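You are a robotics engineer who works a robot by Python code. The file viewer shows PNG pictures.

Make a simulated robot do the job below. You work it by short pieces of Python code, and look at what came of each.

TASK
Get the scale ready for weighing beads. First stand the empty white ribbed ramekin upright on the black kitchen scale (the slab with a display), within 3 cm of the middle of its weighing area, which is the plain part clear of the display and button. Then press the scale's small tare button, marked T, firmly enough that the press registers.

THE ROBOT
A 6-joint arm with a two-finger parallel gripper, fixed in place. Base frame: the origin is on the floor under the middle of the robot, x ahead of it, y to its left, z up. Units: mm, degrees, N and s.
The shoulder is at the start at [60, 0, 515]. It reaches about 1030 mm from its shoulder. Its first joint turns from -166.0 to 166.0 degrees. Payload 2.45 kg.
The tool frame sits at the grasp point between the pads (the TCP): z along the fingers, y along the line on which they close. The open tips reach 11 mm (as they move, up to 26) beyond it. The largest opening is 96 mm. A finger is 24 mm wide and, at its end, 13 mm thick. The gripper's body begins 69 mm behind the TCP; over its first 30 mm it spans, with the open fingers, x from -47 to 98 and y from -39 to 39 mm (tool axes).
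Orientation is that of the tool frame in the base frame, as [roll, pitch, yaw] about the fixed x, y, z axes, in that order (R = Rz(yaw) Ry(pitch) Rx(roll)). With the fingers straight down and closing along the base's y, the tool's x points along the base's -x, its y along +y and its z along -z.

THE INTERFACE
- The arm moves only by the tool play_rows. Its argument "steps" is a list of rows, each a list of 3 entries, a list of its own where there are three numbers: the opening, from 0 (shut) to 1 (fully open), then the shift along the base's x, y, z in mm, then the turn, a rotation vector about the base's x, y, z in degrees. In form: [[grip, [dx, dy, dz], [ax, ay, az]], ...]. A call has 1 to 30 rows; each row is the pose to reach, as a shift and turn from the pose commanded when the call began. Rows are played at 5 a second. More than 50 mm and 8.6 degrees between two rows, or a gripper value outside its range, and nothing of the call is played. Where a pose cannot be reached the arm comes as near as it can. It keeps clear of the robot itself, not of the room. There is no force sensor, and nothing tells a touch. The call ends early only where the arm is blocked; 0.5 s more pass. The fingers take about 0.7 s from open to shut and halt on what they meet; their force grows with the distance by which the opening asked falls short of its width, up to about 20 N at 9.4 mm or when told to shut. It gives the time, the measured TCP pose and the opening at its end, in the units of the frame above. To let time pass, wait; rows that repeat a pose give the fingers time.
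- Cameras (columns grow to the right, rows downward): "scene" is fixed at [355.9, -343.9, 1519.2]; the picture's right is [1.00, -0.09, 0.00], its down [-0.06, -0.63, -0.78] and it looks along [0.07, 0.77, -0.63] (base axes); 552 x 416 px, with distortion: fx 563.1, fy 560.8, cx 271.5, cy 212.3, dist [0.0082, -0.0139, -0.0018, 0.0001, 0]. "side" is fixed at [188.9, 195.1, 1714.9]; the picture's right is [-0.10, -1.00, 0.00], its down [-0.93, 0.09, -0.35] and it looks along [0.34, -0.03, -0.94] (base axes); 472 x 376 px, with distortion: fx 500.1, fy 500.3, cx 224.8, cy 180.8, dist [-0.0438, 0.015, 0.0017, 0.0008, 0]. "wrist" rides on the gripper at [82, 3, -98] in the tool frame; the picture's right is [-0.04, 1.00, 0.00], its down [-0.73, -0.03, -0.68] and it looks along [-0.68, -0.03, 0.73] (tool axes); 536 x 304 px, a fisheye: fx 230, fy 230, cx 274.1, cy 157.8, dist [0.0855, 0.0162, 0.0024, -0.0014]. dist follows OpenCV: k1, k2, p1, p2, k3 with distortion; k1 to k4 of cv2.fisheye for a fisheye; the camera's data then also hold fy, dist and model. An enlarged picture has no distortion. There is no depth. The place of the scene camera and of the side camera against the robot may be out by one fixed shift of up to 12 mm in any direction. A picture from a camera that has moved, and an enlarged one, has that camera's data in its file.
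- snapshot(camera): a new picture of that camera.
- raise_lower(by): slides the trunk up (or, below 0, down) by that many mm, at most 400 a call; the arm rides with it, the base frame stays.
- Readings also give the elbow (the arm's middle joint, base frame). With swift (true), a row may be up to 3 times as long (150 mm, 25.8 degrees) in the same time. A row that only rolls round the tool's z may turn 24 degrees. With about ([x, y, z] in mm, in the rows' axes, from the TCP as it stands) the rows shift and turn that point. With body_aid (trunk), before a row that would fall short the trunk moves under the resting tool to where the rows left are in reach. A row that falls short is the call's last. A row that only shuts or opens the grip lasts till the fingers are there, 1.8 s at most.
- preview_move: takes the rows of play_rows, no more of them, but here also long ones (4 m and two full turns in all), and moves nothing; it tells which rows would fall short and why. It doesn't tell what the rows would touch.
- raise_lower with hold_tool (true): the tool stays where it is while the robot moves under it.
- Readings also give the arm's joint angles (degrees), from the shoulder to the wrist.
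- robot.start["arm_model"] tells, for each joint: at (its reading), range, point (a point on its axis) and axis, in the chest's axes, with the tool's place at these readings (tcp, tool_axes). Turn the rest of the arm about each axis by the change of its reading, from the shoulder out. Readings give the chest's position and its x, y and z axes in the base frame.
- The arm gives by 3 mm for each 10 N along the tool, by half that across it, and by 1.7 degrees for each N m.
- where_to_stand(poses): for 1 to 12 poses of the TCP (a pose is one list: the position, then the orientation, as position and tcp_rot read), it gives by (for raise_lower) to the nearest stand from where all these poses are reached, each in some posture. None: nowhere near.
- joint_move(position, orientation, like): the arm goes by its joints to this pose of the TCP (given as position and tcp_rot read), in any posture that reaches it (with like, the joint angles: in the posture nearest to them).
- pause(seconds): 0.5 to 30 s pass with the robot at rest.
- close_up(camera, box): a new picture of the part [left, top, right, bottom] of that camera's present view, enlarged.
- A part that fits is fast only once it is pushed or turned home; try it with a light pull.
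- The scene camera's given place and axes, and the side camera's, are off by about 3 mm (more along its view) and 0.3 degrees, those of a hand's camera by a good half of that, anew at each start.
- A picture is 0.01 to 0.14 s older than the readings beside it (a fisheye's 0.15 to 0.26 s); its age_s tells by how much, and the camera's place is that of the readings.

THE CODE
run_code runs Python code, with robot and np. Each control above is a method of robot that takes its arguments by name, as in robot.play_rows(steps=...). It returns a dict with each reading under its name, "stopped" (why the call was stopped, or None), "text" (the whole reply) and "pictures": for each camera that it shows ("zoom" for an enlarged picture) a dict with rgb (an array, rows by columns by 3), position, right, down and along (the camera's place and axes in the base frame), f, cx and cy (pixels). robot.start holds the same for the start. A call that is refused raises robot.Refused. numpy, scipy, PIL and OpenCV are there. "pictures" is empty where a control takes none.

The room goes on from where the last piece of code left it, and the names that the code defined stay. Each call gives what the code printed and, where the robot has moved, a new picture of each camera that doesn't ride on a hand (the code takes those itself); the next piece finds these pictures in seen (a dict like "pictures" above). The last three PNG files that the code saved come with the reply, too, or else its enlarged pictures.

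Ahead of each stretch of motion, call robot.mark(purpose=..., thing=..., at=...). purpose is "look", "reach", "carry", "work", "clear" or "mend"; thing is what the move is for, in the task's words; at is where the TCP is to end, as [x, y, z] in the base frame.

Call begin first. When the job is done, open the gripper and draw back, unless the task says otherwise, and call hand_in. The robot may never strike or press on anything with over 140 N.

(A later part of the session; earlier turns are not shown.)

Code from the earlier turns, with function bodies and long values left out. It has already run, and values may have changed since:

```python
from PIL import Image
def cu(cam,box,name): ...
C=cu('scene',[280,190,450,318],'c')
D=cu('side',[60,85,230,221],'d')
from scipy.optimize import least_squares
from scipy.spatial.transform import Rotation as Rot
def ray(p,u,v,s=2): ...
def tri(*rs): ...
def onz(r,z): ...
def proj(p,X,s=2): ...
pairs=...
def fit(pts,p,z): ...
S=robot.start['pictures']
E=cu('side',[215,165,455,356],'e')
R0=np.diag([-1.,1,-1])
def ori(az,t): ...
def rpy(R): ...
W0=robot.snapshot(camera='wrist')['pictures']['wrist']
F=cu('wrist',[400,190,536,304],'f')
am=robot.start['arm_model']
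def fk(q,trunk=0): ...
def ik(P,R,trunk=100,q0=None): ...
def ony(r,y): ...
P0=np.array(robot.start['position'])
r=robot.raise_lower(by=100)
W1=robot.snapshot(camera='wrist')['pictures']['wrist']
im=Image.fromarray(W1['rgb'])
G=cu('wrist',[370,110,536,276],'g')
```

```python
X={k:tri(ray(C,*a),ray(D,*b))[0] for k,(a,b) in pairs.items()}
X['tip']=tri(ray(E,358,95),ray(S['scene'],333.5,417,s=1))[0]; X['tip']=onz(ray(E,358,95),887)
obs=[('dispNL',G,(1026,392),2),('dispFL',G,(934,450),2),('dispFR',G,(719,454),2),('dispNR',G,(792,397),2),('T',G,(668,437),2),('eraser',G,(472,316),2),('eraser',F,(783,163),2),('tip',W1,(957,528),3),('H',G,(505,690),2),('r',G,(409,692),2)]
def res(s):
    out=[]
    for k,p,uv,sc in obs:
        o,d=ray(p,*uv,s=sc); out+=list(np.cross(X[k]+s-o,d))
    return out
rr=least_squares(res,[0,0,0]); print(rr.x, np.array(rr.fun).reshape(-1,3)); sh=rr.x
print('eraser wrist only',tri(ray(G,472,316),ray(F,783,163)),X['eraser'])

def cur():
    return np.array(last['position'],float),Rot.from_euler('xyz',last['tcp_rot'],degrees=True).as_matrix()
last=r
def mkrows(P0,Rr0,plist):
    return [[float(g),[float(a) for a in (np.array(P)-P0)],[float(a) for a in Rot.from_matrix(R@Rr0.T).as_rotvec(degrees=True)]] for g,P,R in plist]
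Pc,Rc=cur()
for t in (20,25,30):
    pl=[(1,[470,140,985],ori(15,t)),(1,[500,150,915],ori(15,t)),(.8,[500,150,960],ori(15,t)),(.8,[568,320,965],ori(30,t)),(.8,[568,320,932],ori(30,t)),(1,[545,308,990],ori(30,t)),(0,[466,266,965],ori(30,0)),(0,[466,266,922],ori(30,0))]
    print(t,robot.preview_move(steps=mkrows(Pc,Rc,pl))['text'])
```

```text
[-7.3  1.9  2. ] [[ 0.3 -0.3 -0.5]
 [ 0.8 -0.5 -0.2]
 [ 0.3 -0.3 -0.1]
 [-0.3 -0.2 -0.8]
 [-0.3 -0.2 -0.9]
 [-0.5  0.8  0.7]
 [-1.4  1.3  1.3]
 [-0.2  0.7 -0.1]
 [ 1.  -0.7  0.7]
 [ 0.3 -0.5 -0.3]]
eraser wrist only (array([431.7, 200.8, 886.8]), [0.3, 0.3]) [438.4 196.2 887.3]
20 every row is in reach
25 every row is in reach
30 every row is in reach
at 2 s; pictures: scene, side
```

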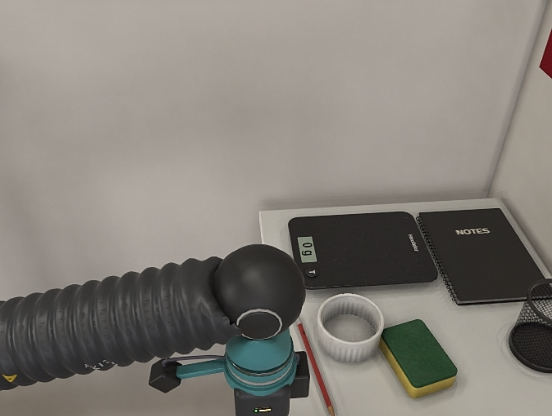

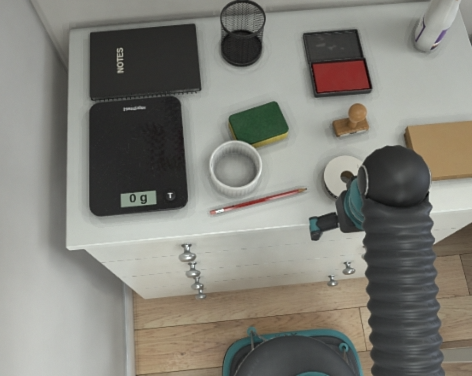

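```python
from scipy.spatial.transform import Slerp
def bez(pts,s):
    pts=[np.array(p,float) for p in pts]
    while len(pts)>1: pts=[a*(1-s)+b*s for a,b in zip(pts,pts[1:])]
    return pts[0]
def path(pts,Ra,Rb,n,g0,g1=None,ease=True):
    sl=Slerp([0,1],Rot.from_matrix([Ra,Rb])); out=[]
    if g1 is None: g1=g0
    for i in range(1,n+1):
        s=i/n
        if ease: s=0.5*s+0.5*(3*s*s-2*s**3)
        s=min(s,1.)
        out.append((g0+(g1-g0)*s,bez(pts,s),sl(s).as_matrix()))
    return out
cmd=cur()
def play(pl):
    global last,cmd
    last=robot.play_rows(steps=mkrows(cmd[0],cmd[1],pl))
    cmd=(np.array(pl[-1][1],float),pl[-1][2])
    print(last['text']); print('err',cur()[0]-cmd[0],np.round(Rot.from_matrix(cur()[1]@cmd[1].T).as_rotvec(degrees=True),2))
    return last
Rg=ori(18,22); ram=np.array([499,149,926.])
pre=ram-45*Rg[:,2]
robot.mark(purpose='reach',thing='white ribbed ramekin',at=[float(a) for a in ram+10*Rg[:,2]])
play(path([cmd[0],[400,60,985],[470,139,1000],pre],cmd[1],Rg,8,1))
W2=robot.snapshot(camera='wrist')['pictures']['wrist']
im=Image.fromarray(W2['rgb']); im.resize((im.width*3,im.height*3),Image.LANCZOS).save('w2.png')
H=cu('wrist',[160,30,390,260],'h')
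```

```text
t: 3.7
position: [482.7, 142.5, 968.1]
tcp_rot: [-179.7, 21.7, -161.8]
width: 95.9
joint angles: [-19.0, -4.8, 0.0, 79.4, -0.6, 83.7, 0.8]
elbow: [65.4, 1.5, 1031.6]
joints allow a turn about the tool's z of: [170.0, -170.0]
trunk travel left (down, up): [-150.0, 0.0]
chest position: [0.9, 0.4, 614.7]
chest axes: [[1.0, 0.0, 0.0], [0.0, 1.0, -0.0002], [0.0, 0.0002, 1.0]]
err [-0.3 -1.3  0.4] [-0.4  0.2  0.1]
h {'f': 463.0, 'cx': 265.4, 'cy': 301.3, 'rgb': (536, 536, 3)}
at 4 s; pictures: scene, side, w2.png, h.png
```

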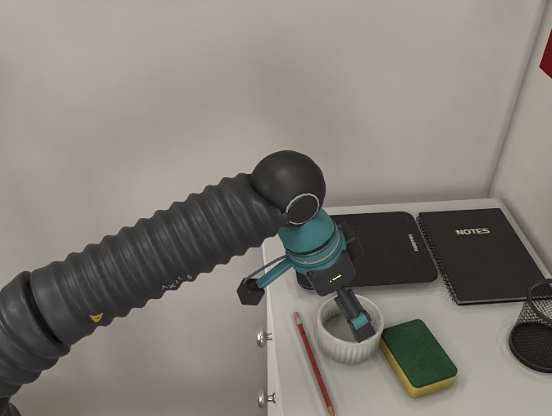

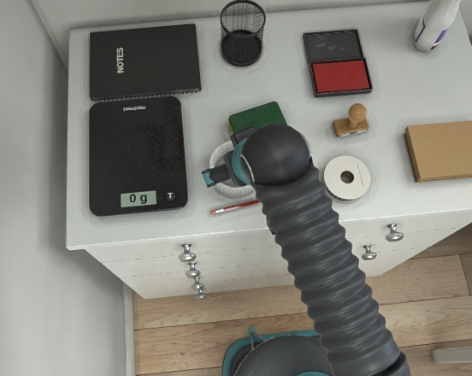

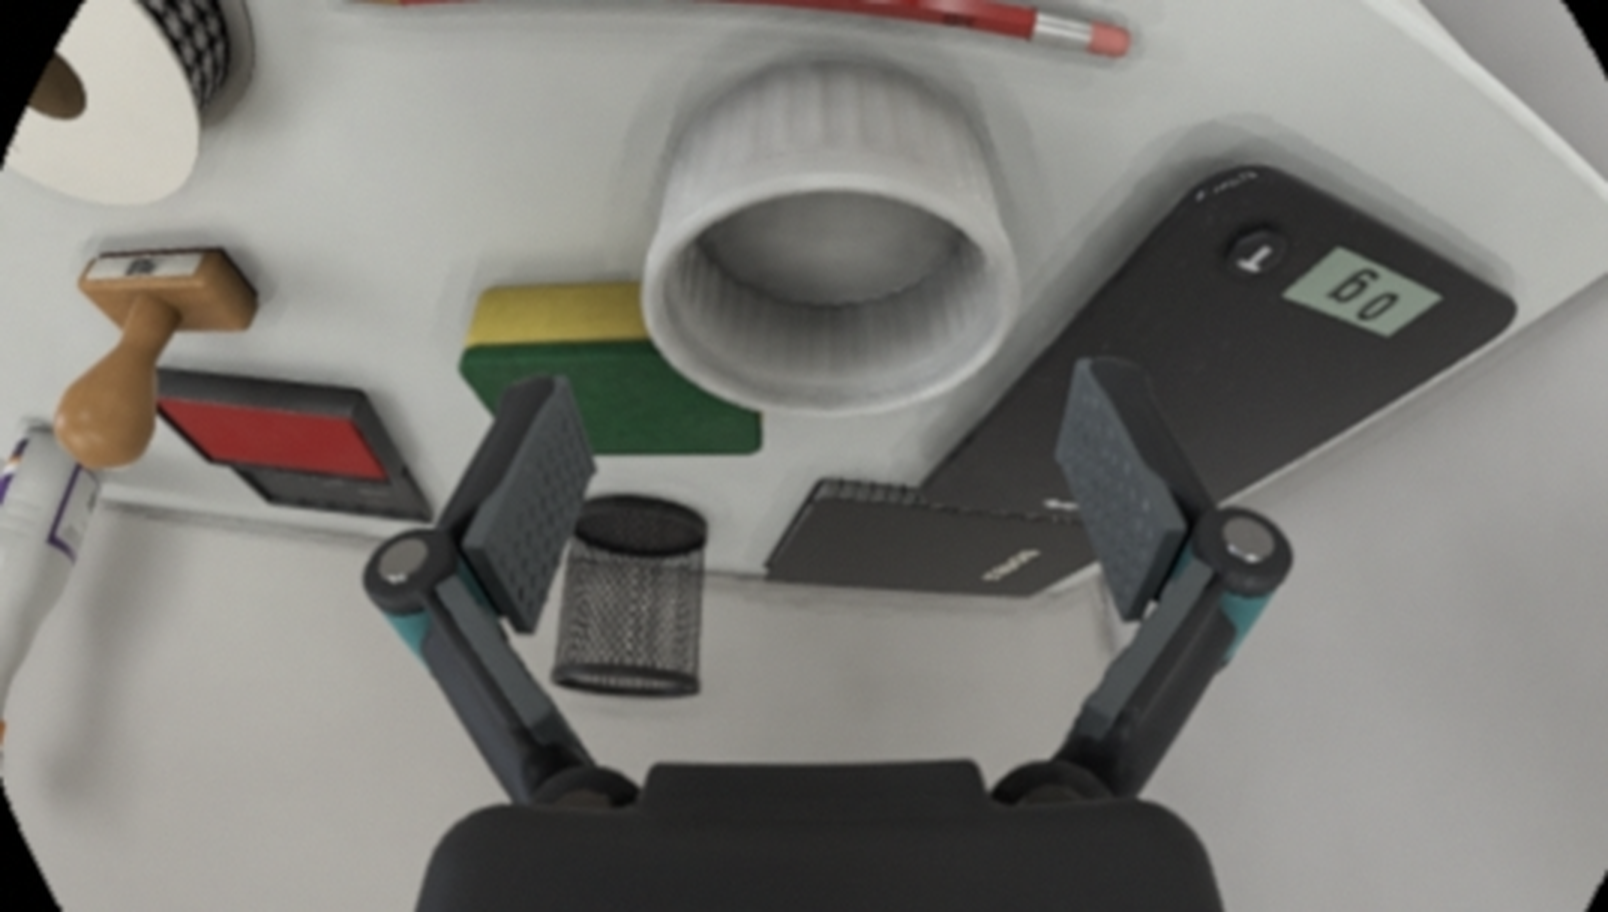

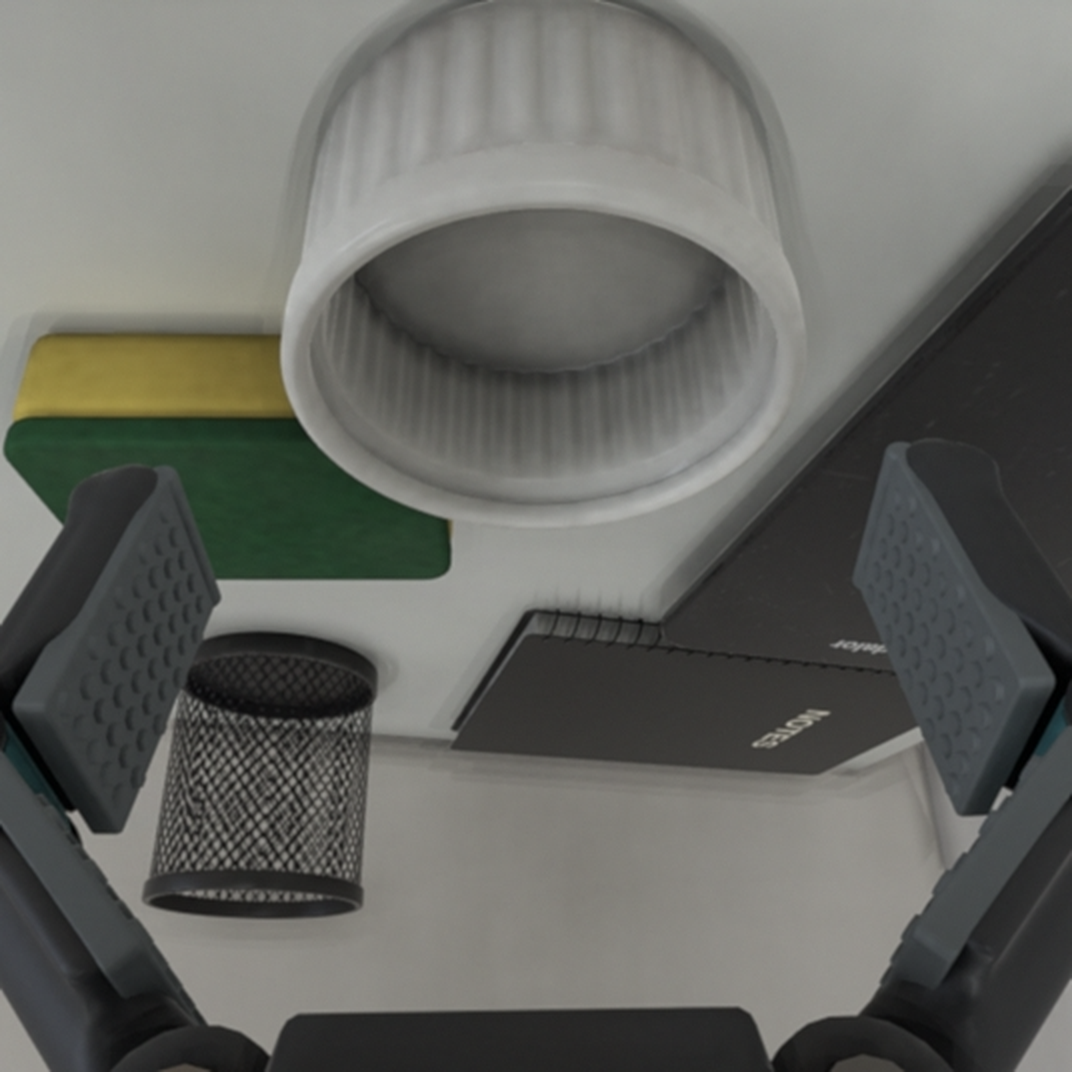

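```python
oh=[(281,355),(300,425),(360,480),(450,516),(550,528),(650,513),(735,470),(785,415),(805,345)]
ih=[(312,335),(335,290),(390,245),(460,218),(540,208),(630,220),(700,248),(755,290),(776,335)]
for z in (924,926,928,930,932): print(z,fit(oh,H,z),fit(ih,H,z))
Pc,Rc=cur()
c=fit(oh,H,928)[0]; print('in tool',Rc.T@(np.array([c[0],c[1],928])-Pc))
# pad corners in tool frame
def ontool(r,y):
    o,d=r; o=Rc.T@(o-Pc); d=Rc.T@d; return o+d*(y-o[1])/d[1]
for q in [(176,468),(219,598),(122,832),(46,711)]: print(ontool(ray(H,*q),-48))
for q in [(888,444),(853,580),(957,813),(1018,684)]: print(ontool(ray(H,*q),48))
bh=[(320,150),(360,70),(430,15),(680,25),(740,95),(768,165)]
for z in (880,884,888): print('base',z,fit(bh,H,z))
I=cu('wrist',[380,45,520,135],'i')
```

```text
924 (array([504. , 150.5,  45.6]), np.float64(0.7474559019992952)) (array([503.1, 149.9,  41.2]), np.float64(0.35157173538957665))
926 (array([501.6, 149.8,  44.7]), np.float64(0.733177851430284)) (array([500.6, 149.2,  40.4]), np.float64(0.3448559430928668))
928 (array([499.1, 149. ,  43.8]), np.float64(0.7188998025360931)) (array([498.2, 148.4,  39.6]), np.float64(0.33814015062485936))
930 (array([496.7, 148.2,  43. ]), np.float64(0.7046217534755996)) (array([495.7, 147.6,  38.8]), np.float64(0.33142435824124306))
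932 (array([494.2, 147.5,  42.1]), np.float64(0.6903437026469845)) (array([493.3, 146.9,  38. ]), np.float64(0.324708565750214))
in tool [-1.5  1.3 43.8]
[ 12.4 -48.    5.9]
[-10.1 -48.    4.6]
[ -7.7 -48.  -37.7]
[ 13.9 -48.  -38.1]
[10.2 48.   8.9]
[-14.2  48.    8.8]
[-10.9  48.  -35.7]
[ 11.4  48.  -35.8]
base 880 (array([502.3, 150.3,  43.6]), np.float64(0.7544664390260536))
base 884 (array([498.9, 149.2,  42.4]), np.float64(0.7341714439437723))
base 888 (array([495.5, 148.2,  41.2]), np.float64(0.7138764489191374))
i {'f': 482.1, 'cx': -235.0, 'cy': 469.8, 'rgb': (536, 536, 3)}
at 4 s; pictures: i.png
```

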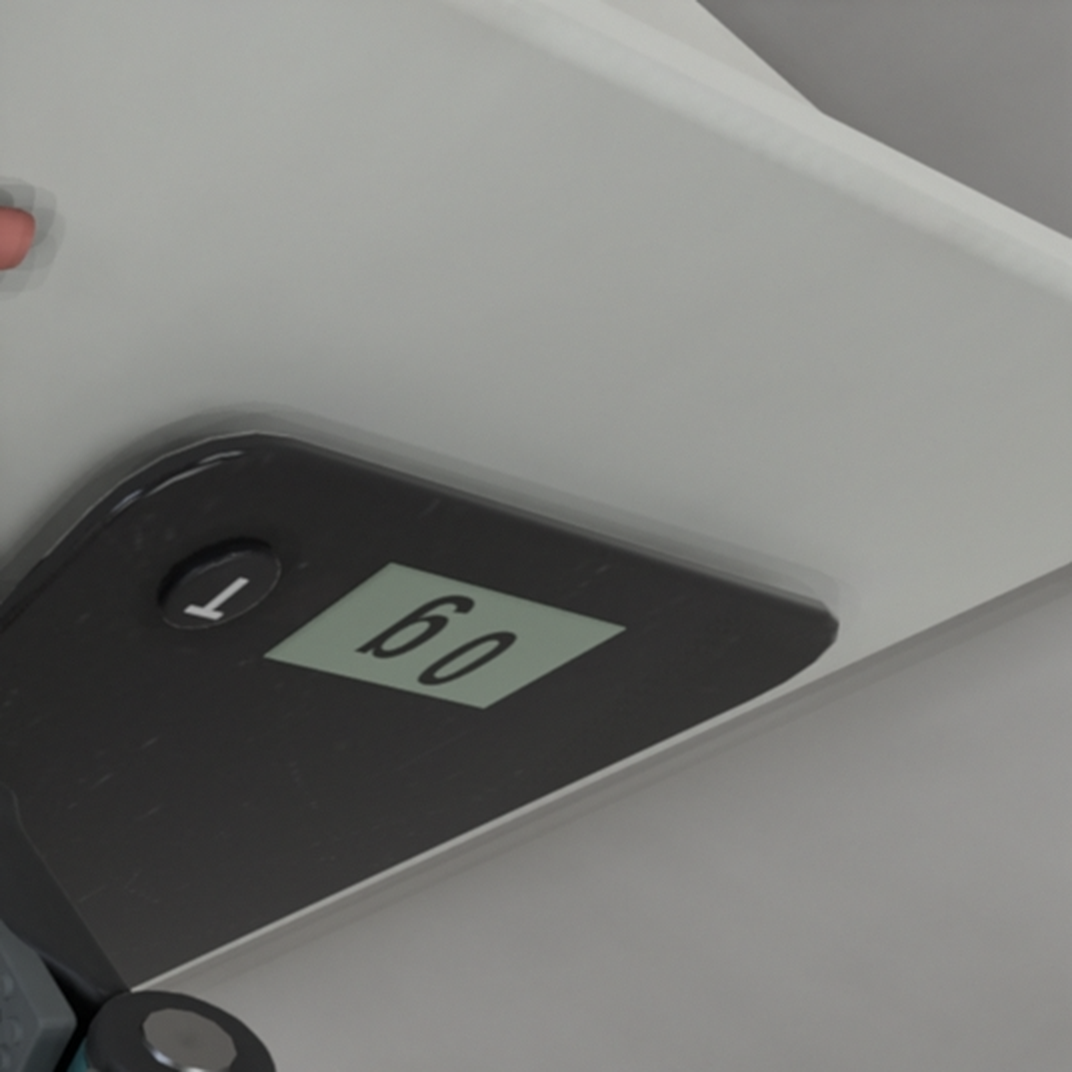

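```python
for k,a,b in (('NL',(1026,392),(626,629)),('FL',(934,450),(485,708)),('FR',(719,454),(264,657)),('NR',(792,397),(391,563)),('T',(668,437),(221,593))):
    print(k,tri(ray(G,*a),ray(I,*b)),onz(ray(I,*b),900))
cmd=(cur()[0],Rg)
Pg=cmd[0]+Rc@np.array([-1.5,1.9,55])
mid=cmd[0]+Rc@np.array([-1.5,1.9,15])
robot.mark(purpose='reach',thing='white ribbed ramekin',at=[float(a) for a in Pg])
pl=[(1,mid,Rg),(1,mid+(Pg-mid)*.45,Rg),(1,mid+(Pg-mid)*.82,Rg),(1,Pg,Rg),(0.72,Pg,Rg)]
play(pl)
W3=robot.snapshot(camera='wrist')['pictures']['wrist']
im=Image.fromarray(W3['rgb']); im.resize((im.width*3,im.height*3),Image.LANCZOS).save('w3.png')
J=cu('scene',[290,260,410,380],'j')
```

```text
NL (array([449.9, 342.4, 903.3]), [0.2, 0.2]) [451.9 348.1 900. ]
FL (array([471.3, 338.6, 905.4]), [0.2, 0.2]) [475.6 348.4 900. ]
FR (array([472.8, 283.3, 903.9]), [0.0, 0.0]) [475.9 288.7 900. ]
NR (array([450.5, 284.7, 902.4]), [0.0, 0.0]) [451.9 288.1 900. ]
T (array([460.7, 257.3, 906.7]), [0.4, 0.4]) [465.1 265.7 900. ]
t: 5.6
position: [502.9, 149.5, 918.3]
tcp_rot: [179.9, 21.9, -162.1]
width: 87.9
joint angles: [-18.7, -4.1, 0.0, 86.3, -0.2, 75.9, 0.8]
elbow: [68.5, 0.3, 1033.8]
joints allow a turn about the tool's z of: [170.0, -170.0]
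trunk travel left (down, up): [-150.0, 0.0]
chest position: [0.9, 0.3, 614.7]
chest axes: [[1.0, -0.0001, 0.0], [0.0001, 1.0, -0.0001], [0.0, 0.0001, 1.0]]
err [ 0.1 -1.3  0.8] [ 0.1  0.1 -0.1]
j {'f': 1946.8, 'cx': 4.4, 'cy': -165.6, 'rgb': (417, 552, 3)}
at 6 s; pictures: scene, side, w3.png, j.png
```

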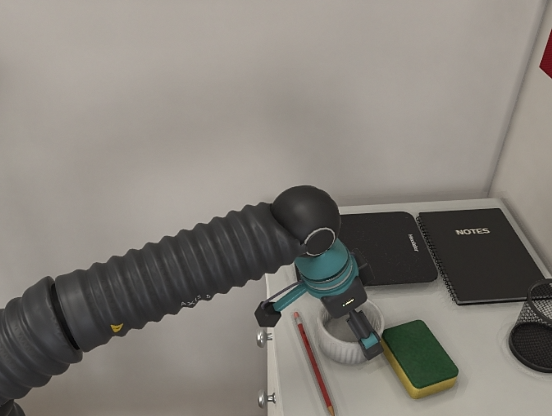

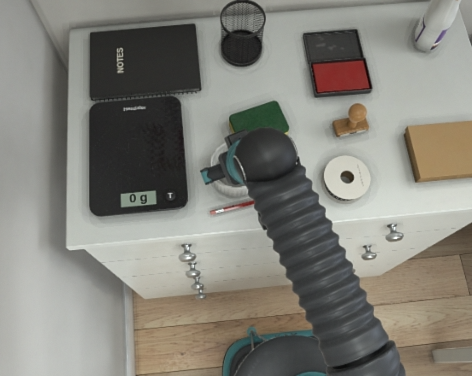

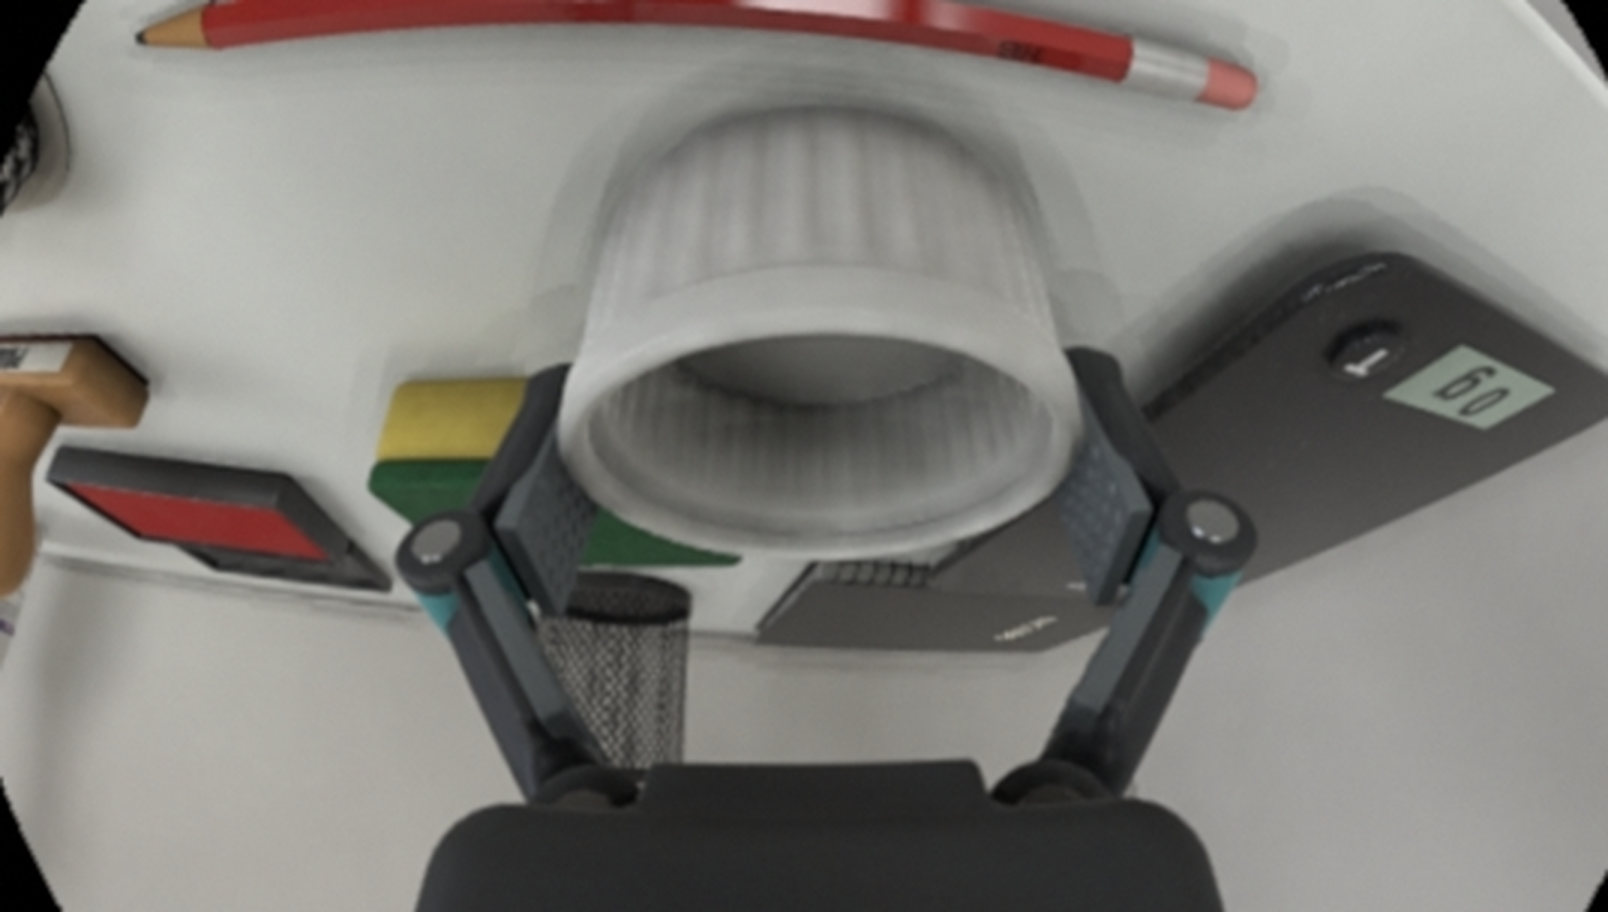

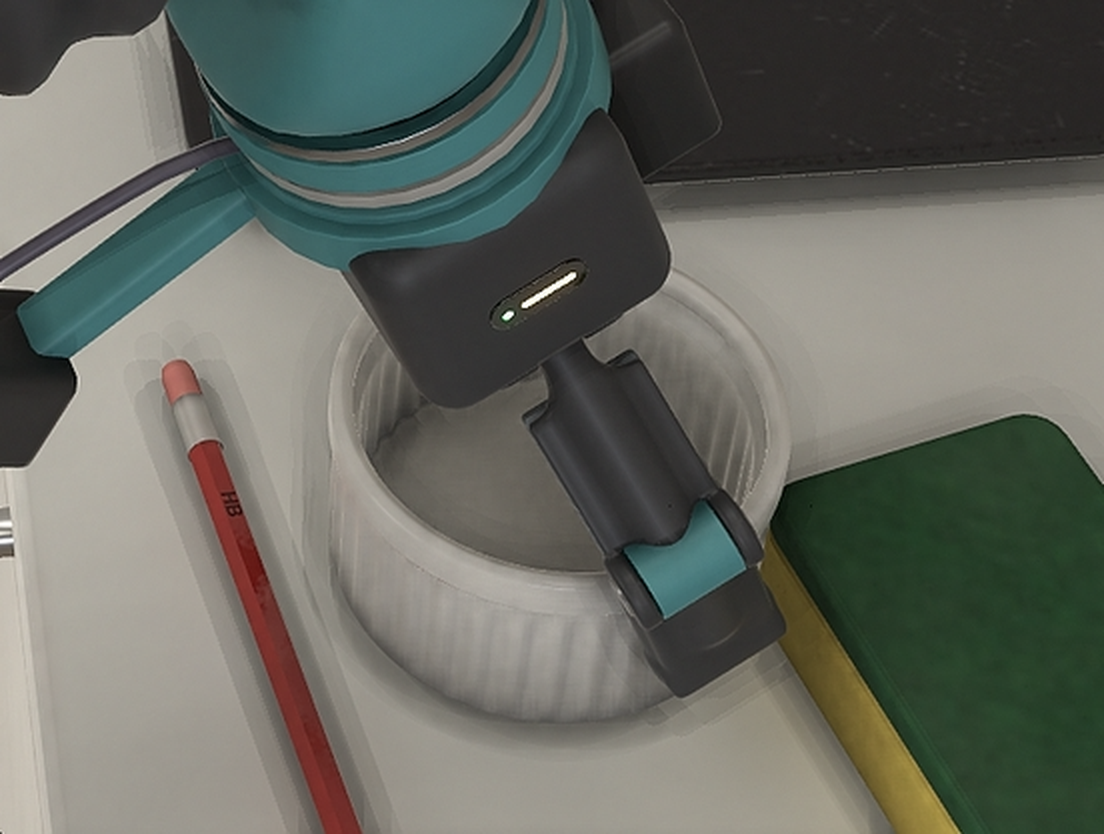

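```python
K=cu('wrist',[425,85,525,160],'k')
print('eraser',tri(ray(G,472,316),ray(F,783,163),ray(W2,1130,40,s=3),ray(W3,1255,88,s=3)))
print('tip',tri(ray(W1,957,528,s=3),ray(W3,137,38,s=3)))
for k,a,b,c in (('NL',(1026,392),(626,629),(1556,391)),('FL',(934,450),(485,708),(1484,430)),('FR',(719,454),(264,657),(1383,394)),('NR',(792,397),(391,563),(1464,344)),('T',(668,437),(221,593),(1368,358))):
    print(k,tri(ray(G,*a),ray(I,*b),ray(W3,*c,s=3)),tri(ray(I,*b),ray(W3,*c,s=3)))
```

```text
k {'f': 633.5, 'cx': -464.8, 'cy': 408.8, 'rgb': (536, 536, 3)}
eraser (array([429.8, 198.1, 888. ]), [0.7, 0.6, 0.8, 0.7])
tip (array([459. ,  25.8, 885.6]), [0.3, 0.3])
NL (array([450.3, 342.9, 903.3]), [0.4, 0.5, 0.7]) (array([449.5, 339.5, 904.8]), [0.4, 0.4])
FL (array([473.6, 342.7, 903.6]), [0.4, 0.7, 0.8]) (array([473.2, 341.2, 904.1]), [0.7, 0.7])
FR (array([473.4, 284.1, 903.4]), [0.1, 0.1, 0.2]) (array([473.5, 284.3, 903.2]), [0.1, 0.1])
NR (array([449.8, 283.5, 903.4]), [0.4, 0.1, 0.4]) (array([449.2, 281.6, 904.7]), [0.1, 0.1])
T (array([461. , 257.7, 906.4]), [0.3, 0.5, 0.2]) (array([461.3, 258.4, 906. ]), [0.3, 0.3])
at 6 s; pictures: k.png
```

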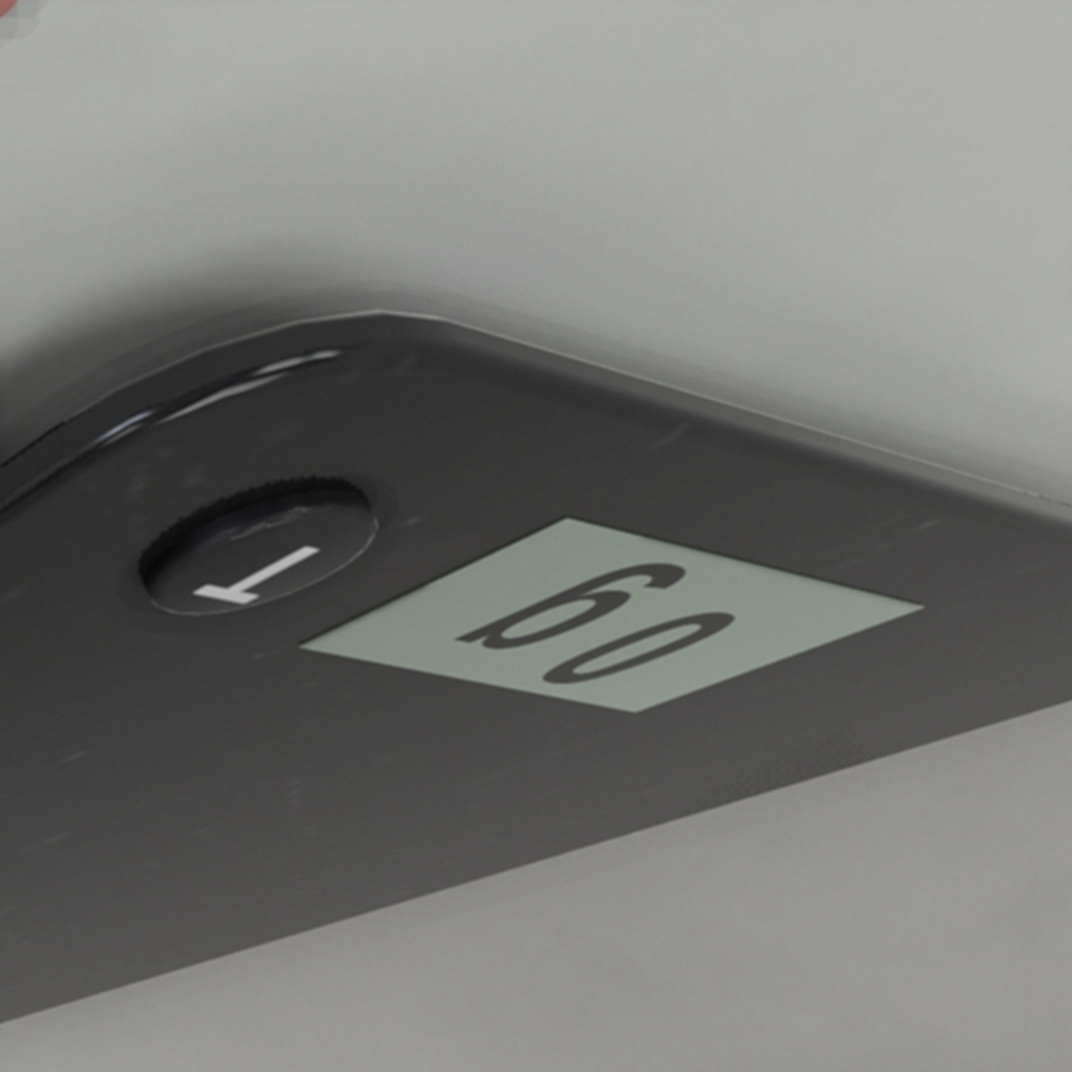

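```python
OB=[]  # (name,cam,shot,pic,uv,scale)
for k,(a,b) in pairs.items():
    OB+=[(k,'scene',None,C,a,2),(k,'side',None,D,b,2)]
OB+=[('tip','side',None,E,(358,95),2)]
for k,p,uv,sc in obs: OB.append((k,'wrist',0 if p is F else 1,p,uv,sc))
for k,b,c in (('dispNL',(626,629),(925,606)),('dispFL',(485,708),(637,712)),('dispFR',(264,657),(299,647)),('dispNR',(391,563),(569,517)),('T',(221,593),(265,572))):
    OB+=[(k,'wrist',2,I,b,2),(k,'wrist',3,K,c,2)]
OB+=[('eraser','wrist',2,W2,(1130,40),3),('eraser','wrist',3,W3,(1255,88),3),('tip','wrist',3,W3,(137,38),3),('r','wrist',2,H,(829,646),2)]
def bundle(OB):
    names=sorted({o[0] for o in OB}); ns=1+max(o[2] or 0 for o in OB)
    rays=[ray(o[3],*o[4],s=o[5]) for o in OB]
    def f(x):
        pts=x[:3*len(names)].reshape(-1,3); y=x[3*len(names):]
        shf=y[:3]; cam={'scene':y[3:9],'side':y[9:15],'wrist':y[15:21]}; shot=y[21:].reshape(-1,6)
        out=[shf/7,cam['scene'][:3]/2,cam['scene'][3:]/.2,cam['side'][:3]/2,cam['side'][3:]/.2,cam['wrist'][:3]/1.1,cam['wrist'][3:]/.12,(shot[:,:3]/.4).ravel(),(shot[:,3:]/.1).ravel()]
        for (k,c,s,p,uv,sc),(o,d) in zip(OB,rays):
            M=np.stack([p['right'],p['down'],p['along']],1)
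            dp=M@cam[c][:3]; dr=M@cam[c][3:]
            if c=='wrist': dp=dp+shot[s][:3]; dr=dr+shot[s][3:]
            else: dp=dp+shf
            dd=d+np.cross(np.radians(dr),d)
            sig=0.3 if k.startswith('disp') or k=='T' else 0.9
            out.append(np.cross(pts[names.index(k)]-o-dp,dd)/sig)
        return np.concatenate(out)
    x0=np.r_[np.array([X[k] for k in names]).ravel(),np.zeros(21+6*ns)]
    r=least_squares(f,x0); sd=np.sqrt(np.diag(np.linalg.inv(r.jac.T@r.jac)))
    for i,k in enumerate(names): print(k,r.x[3*i:3*i+3],sd[3*i:3*i+3])
    y=r.x[3*len(names):]; print('shift',y[:3],'wrist',np.round(y[15:21],2).tolist(),'cost',r.cost)
    return dict(zip(names,r.x[:3*len(names)].reshape(-1,3))),y
XB,yB=bundle(OB)
```

```text
H [638.5 337.1 901.5] [2.  2.  1.8]
T [463.7 262.8 903.6] [1.2 1.5 1.3]
dispFL [475.3 347.1 901.6] [1.3 1.7 1.4]
dispFR [475.1 287.1 901.7] [1.3 1.5 1.4]
dispNL [451.6 347.2 901.3] [1.2 1.7 1.4]
dispNR [451.5 287.4 901.2] [1.2 1.5 1.4]
eraser [430.4 198.2 887.9] [1.2 1.4 1.5]
r [637.7 296.8 902.4] [2.  1.8 1.7]
tip [458.2  25.6 885.7] [1.4 1.3 1.7]
shift [-5.4  1.  -2.4] wrist [-0.2, -0.14, -0.05, -0.01, 0.01, 0.01] cost 15.467989411263485
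at 6 s; pictures: none, as the robot has not moved
```

```python
Rp=ori(30,22)
meas=cur()[0]; cmd=(meas.copy(),Rg)
Pp=np.array([566.5,317,0])+10*Rp[:,2]; Pp[2]=meas[2]+17
robot.mark(purpose='carry',thing='white ribbed ramekin',at=[float(a) for a in Pp])
g=0.72
pl=[(g,meas+[0,0,8],Rg)]
pl+=path([meas+[0,0,8],meas+[0,0,75],Pp+[0,0,55],Pp+[0,0,12]],Rg,Rp,10,g)
pl+=[(g,Pp+[0,0,5],Rp),(g,Pp+[0,0,1.5],Rp),(g,Pp,Rp)]
for p in pl: print(p[1])
play(pl)
W4=robot.snapshot(camera='wrist')['pictures']['wrist']
im=Image.fromarray(W4['rgb']); im.resize((im.width*3,im.height*3),Image.LANCZOS).save('w4.png')
L=cu('scene',[280,190,450,318],'l')
```

```text
[502.9 149.5 926.3]
[503.7 151.5 938.3]
[507.1 160.  952.1]
[514.  177.5 964.7]
[524.1 203.3 973.8]
[536.3 234.2 978. ]
[548.5 265.  977.2]
[558.7 290.9 972.1]
[565.6 308.3 964. ]
[569.  316.9 955.1]
[569.7 318.9 947.3]
[569.7 318.9 940.3]
[569.7 318.9 936.8]
[569.7 318.9 935.3]
t: 8.7
position: [569.4, 319.2, 936.1]
tcp_rot: [179.6, 21.9, -150.2]
width: 87.9
joint angles: [-32.2, 16.9, 0.0, 57.7, -0.6, 83.5, 2.3]
elbow: [193.6, 82.1, 1001.8]
joints allow a turn about the tool's z of: [170.0, -170.0]
trunk travel left (down, up): [-150.0, 0.0]
chest position: [1.0, 0.4, 614.7]
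chest axes: [[1.0, 0.0, -0.0001], [0.0, 1.0, -0.0002], [0.0001, 0.0002, 1.0]]
err [-0.3  0.3  0.8] [ 0.3  0.3 -0.1]
l {'f': 1826.4, 'cx': -27.4, 'cy': 72.5, 'rgb': (417, 552, 3)}
at 9 s; pictures: scene, side, w4.png, l.png
```

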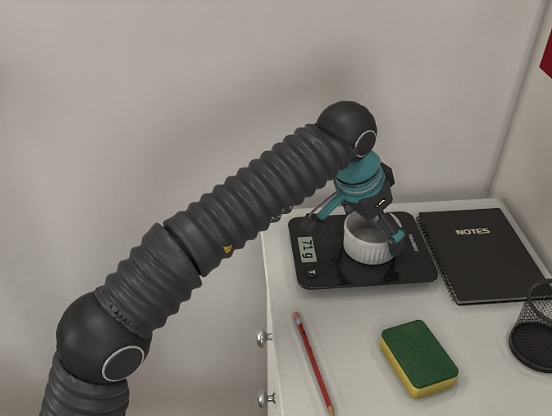

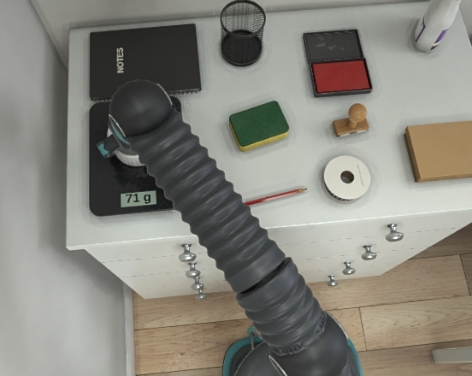

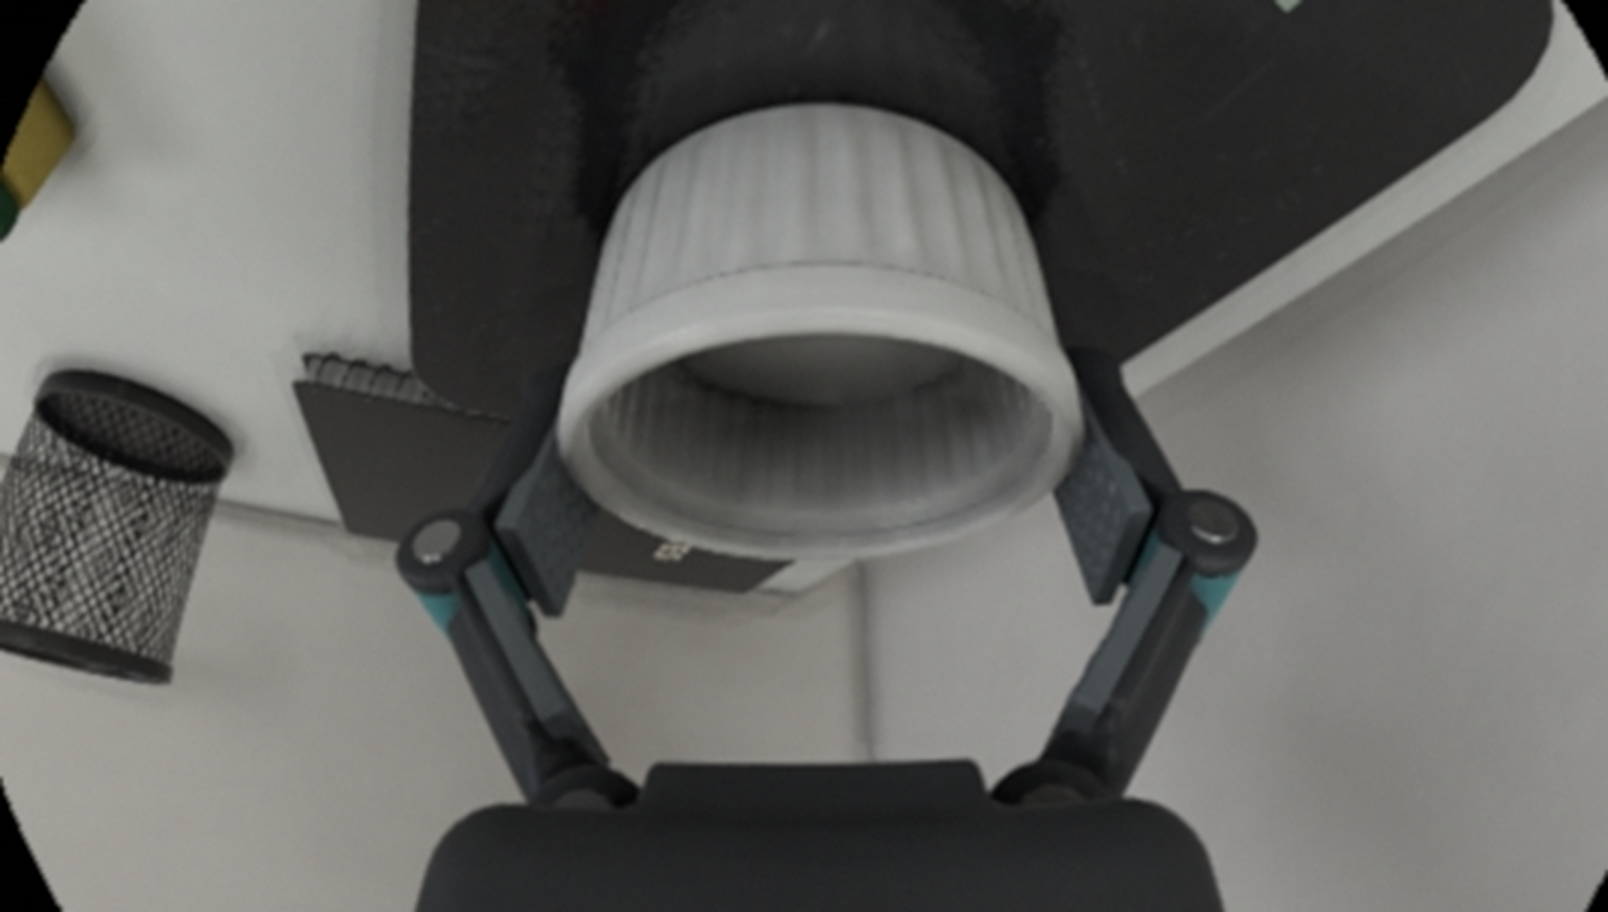

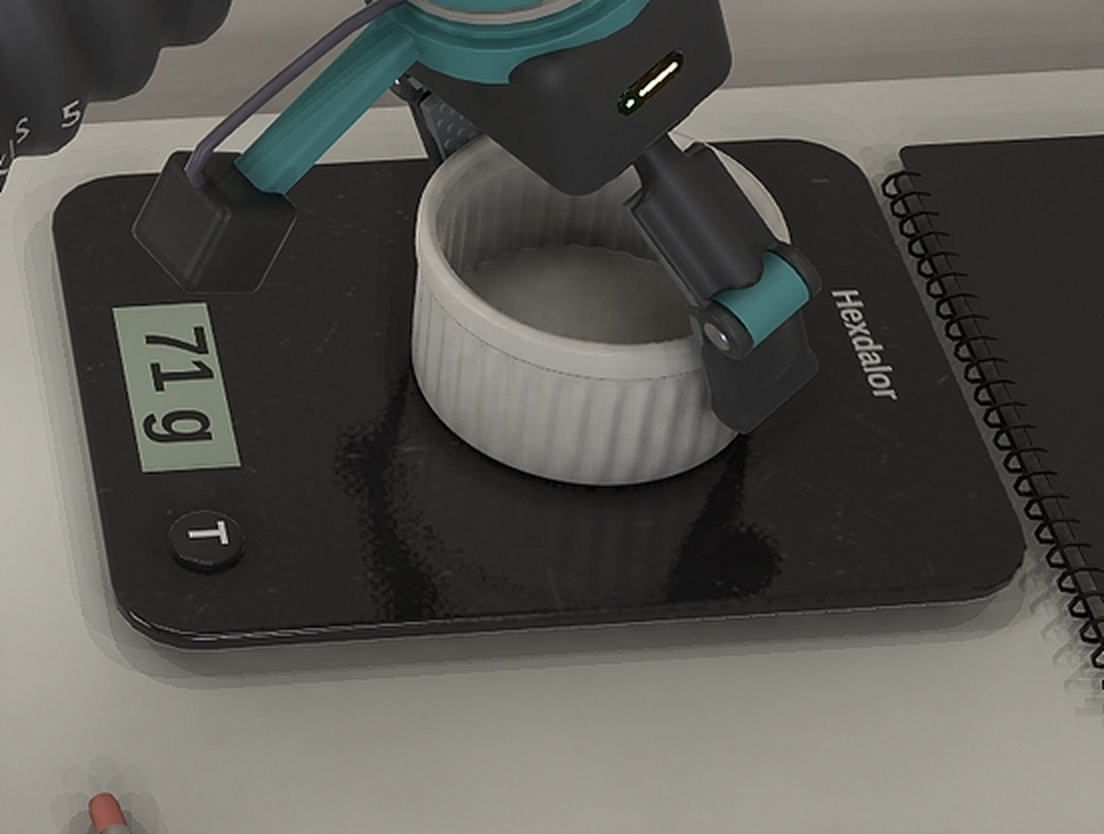

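```python
Rb=ori(30,0); T=XB['T'].copy()
Pb=T+[0,0,26+22]
P1=cmd[0]-42*Rp[:,2]
pl=[(1,cmd[0],Rp),(1,cmd[0]-8*Rp[:,2],Rp),(1,cmd[0]-24*Rp[:,2],Rp),(1,P1,Rp)]
arc=path([P1,P1-35*Rp[:,2],Pb+[8,4,55],Pb],Rp,Rb,8,1,ease=False)
gs=[1,.8,.5,.2,0,0,0,0]
arc=[(g,P,R) for g,(_,P,R) in zip(gs,arc)]
pl+=arc
for g,P,R in pl:
    tip=P+R[:,2]*(26 if g<1 else 11)
    print(g,P,tip,round(float(np.hypot(*(tip[:2]-[566.5,317]))),1),ik(P,R)[0])
print(robot.preview_move(steps=mkrows(cmd[0],cmd[1],pl))['text'])
```

```text
1 [569.7 318.9 935.3] [573.3 320.9 925.1] 7.9 [-32.4  16.8   0.   58.1  -0.9  83.2   2.3]
1 [567.1 317.4 942.7] [570.7 319.4 932.5] 4.9 [-32.4  16.7   0.   56.9  -0.9  84.4   2.3]
1 [562.  314.4 957.6] [565.5 316.4 947.4] 1.1 [-32.4  16.8   0.   54.4  -0.9  86.8   2.3]
1 [556.1 311.  974.2] [559.7 313.1 964. ] 7.9 [-32.4  17.1   0.   51.2  -0.9  89.7   2.3]
1 [549.2 307.2 984.8] [552.4 309.  974.5] 16.2 [-32.4  19.1   0.   45.8  -0.8  95.9   2.2]
0.8 [538.  301.3 992.1] [544.4 305.  967.2] 25.2 [-32.5  20.    0.   42.6  -0.7 101.    2.3]
0.5 [524.  293.9 995.8] [529.4 297.  970.6] 42.2 [-32.6  19.7   0.   41.8  -0.6 104.7   2.4]
0.2 [508.7 285.9 995.7] [513.  288.4 970.2] 60.7 [-32.7  18.6   0.   43.2  -0.5 107.2   2.5]
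0 [493.5 278.  991.5] [496.7 279.9 965.8] 79.0 [-32.9  16.9   0.   46.2  -0.4 108.7   2.7]
0 [479.9 271.1 982.9] [482.1 272.3 957. ] 95.5 [-33.   15.1   0.   50.1  -0.3 109.3   2.9]
0 [469.5 265.7 969.7] [470.6 266.3 943.7] 108.5 [-33.1  13.6   0.   54.4  -0.2 109.3   3. ]
0 [463.7 262.8 951.6] [463.7 262.8 925.6] 116.2 [-33.1  12.8   0.   58.4   0.  108.8   3.1]
every row is in reach
at 9 s; pictures: scene, side
```

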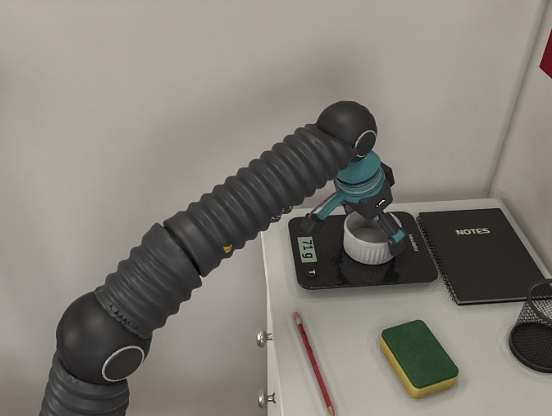

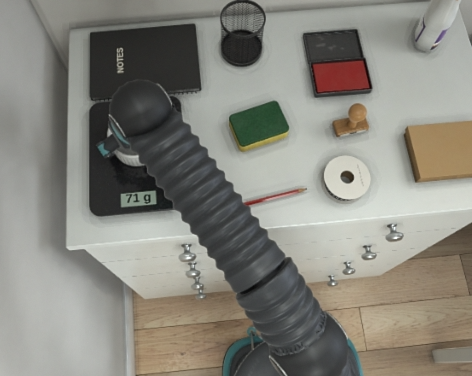

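```python
robot.mark(purpose='clear',thing='white ribbed ramekin',at=[float(a) for a in P1])
play(pl[:4])
assert last['stopped'] is None and last['width']>93
robot.mark(purpose='reach',thing='tare button marked T',at=[float(a) for a in Pb])
play(pl[4:])
W5=robot.snapshot(camera='wrist')['pictures']['wrist']
im=Image.fromarray(W5['rgb']); im.resize((im.width*3,im.height*3),Image.LANCZOS).save('w5.png')
M=cu('wrist',[215,50,335,170],'m')
N=cu('scene',[270,215,370,290],'n')
```

```text
t: 10.4
position: [556.2, 310.4, 974.3]
tcp_rot: [179.7, 21.9, -150.1]
width: 95.8
joint angles: [-32.3, 17.2, 0.0, 50.9, -0.7, 89.9, 2.2]
elbow: [198.5, 83.9, 1003.1]
joints allow a turn about the tool's z of: [170.0, -170.0]
trunk travel left (down, up): [-150.0, 0.0]
chest position: [0.9, 0.4, 614.7]
chest axes: [[1.0, 0.0, -0.0001], [0.0, 1.0, -0.0002], [0.0001, 0.0002, 1.0]]
err [ 0.1 -0.6  0.1] [0.2 0.2 0. ]
t: 12.4
position: [461.2, 264.2, 951.8]
tcp_rot: [-179.8, 0.2, -149.9]
width: 0.0
joint angles: [-33.3, 12.4, 0.0, 58.9, -0.1, 108.5, 3.2]
elbow: [167.1, 71.2, 1015.9]
joints allow a turn about the tool's z of: [160.0, -170.0]
trunk travel left (down, up): [-150.0, 0.0]
chest position: [0.9, 0.4, 614.7]
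chest axes: [[1.0, 0.0, 0.0], [0.0, 1.0, -0.0002], [0.0, 0.0002, 1.0]]
err [-2.5  1.4  0.2] [-0.1 -0.3  0.1]
m {'f': 954.8, 'cx': 263.5, 'cy': 482.9, 'rgb': (536, 536, 3)}
n {'f': 3107.8, 'cx': 8.1, 'cy': -14.3, 'rgb': (417, 552, 3)}
at 12 s; pictures: scene, side, w5.png, m.png, n.png
```

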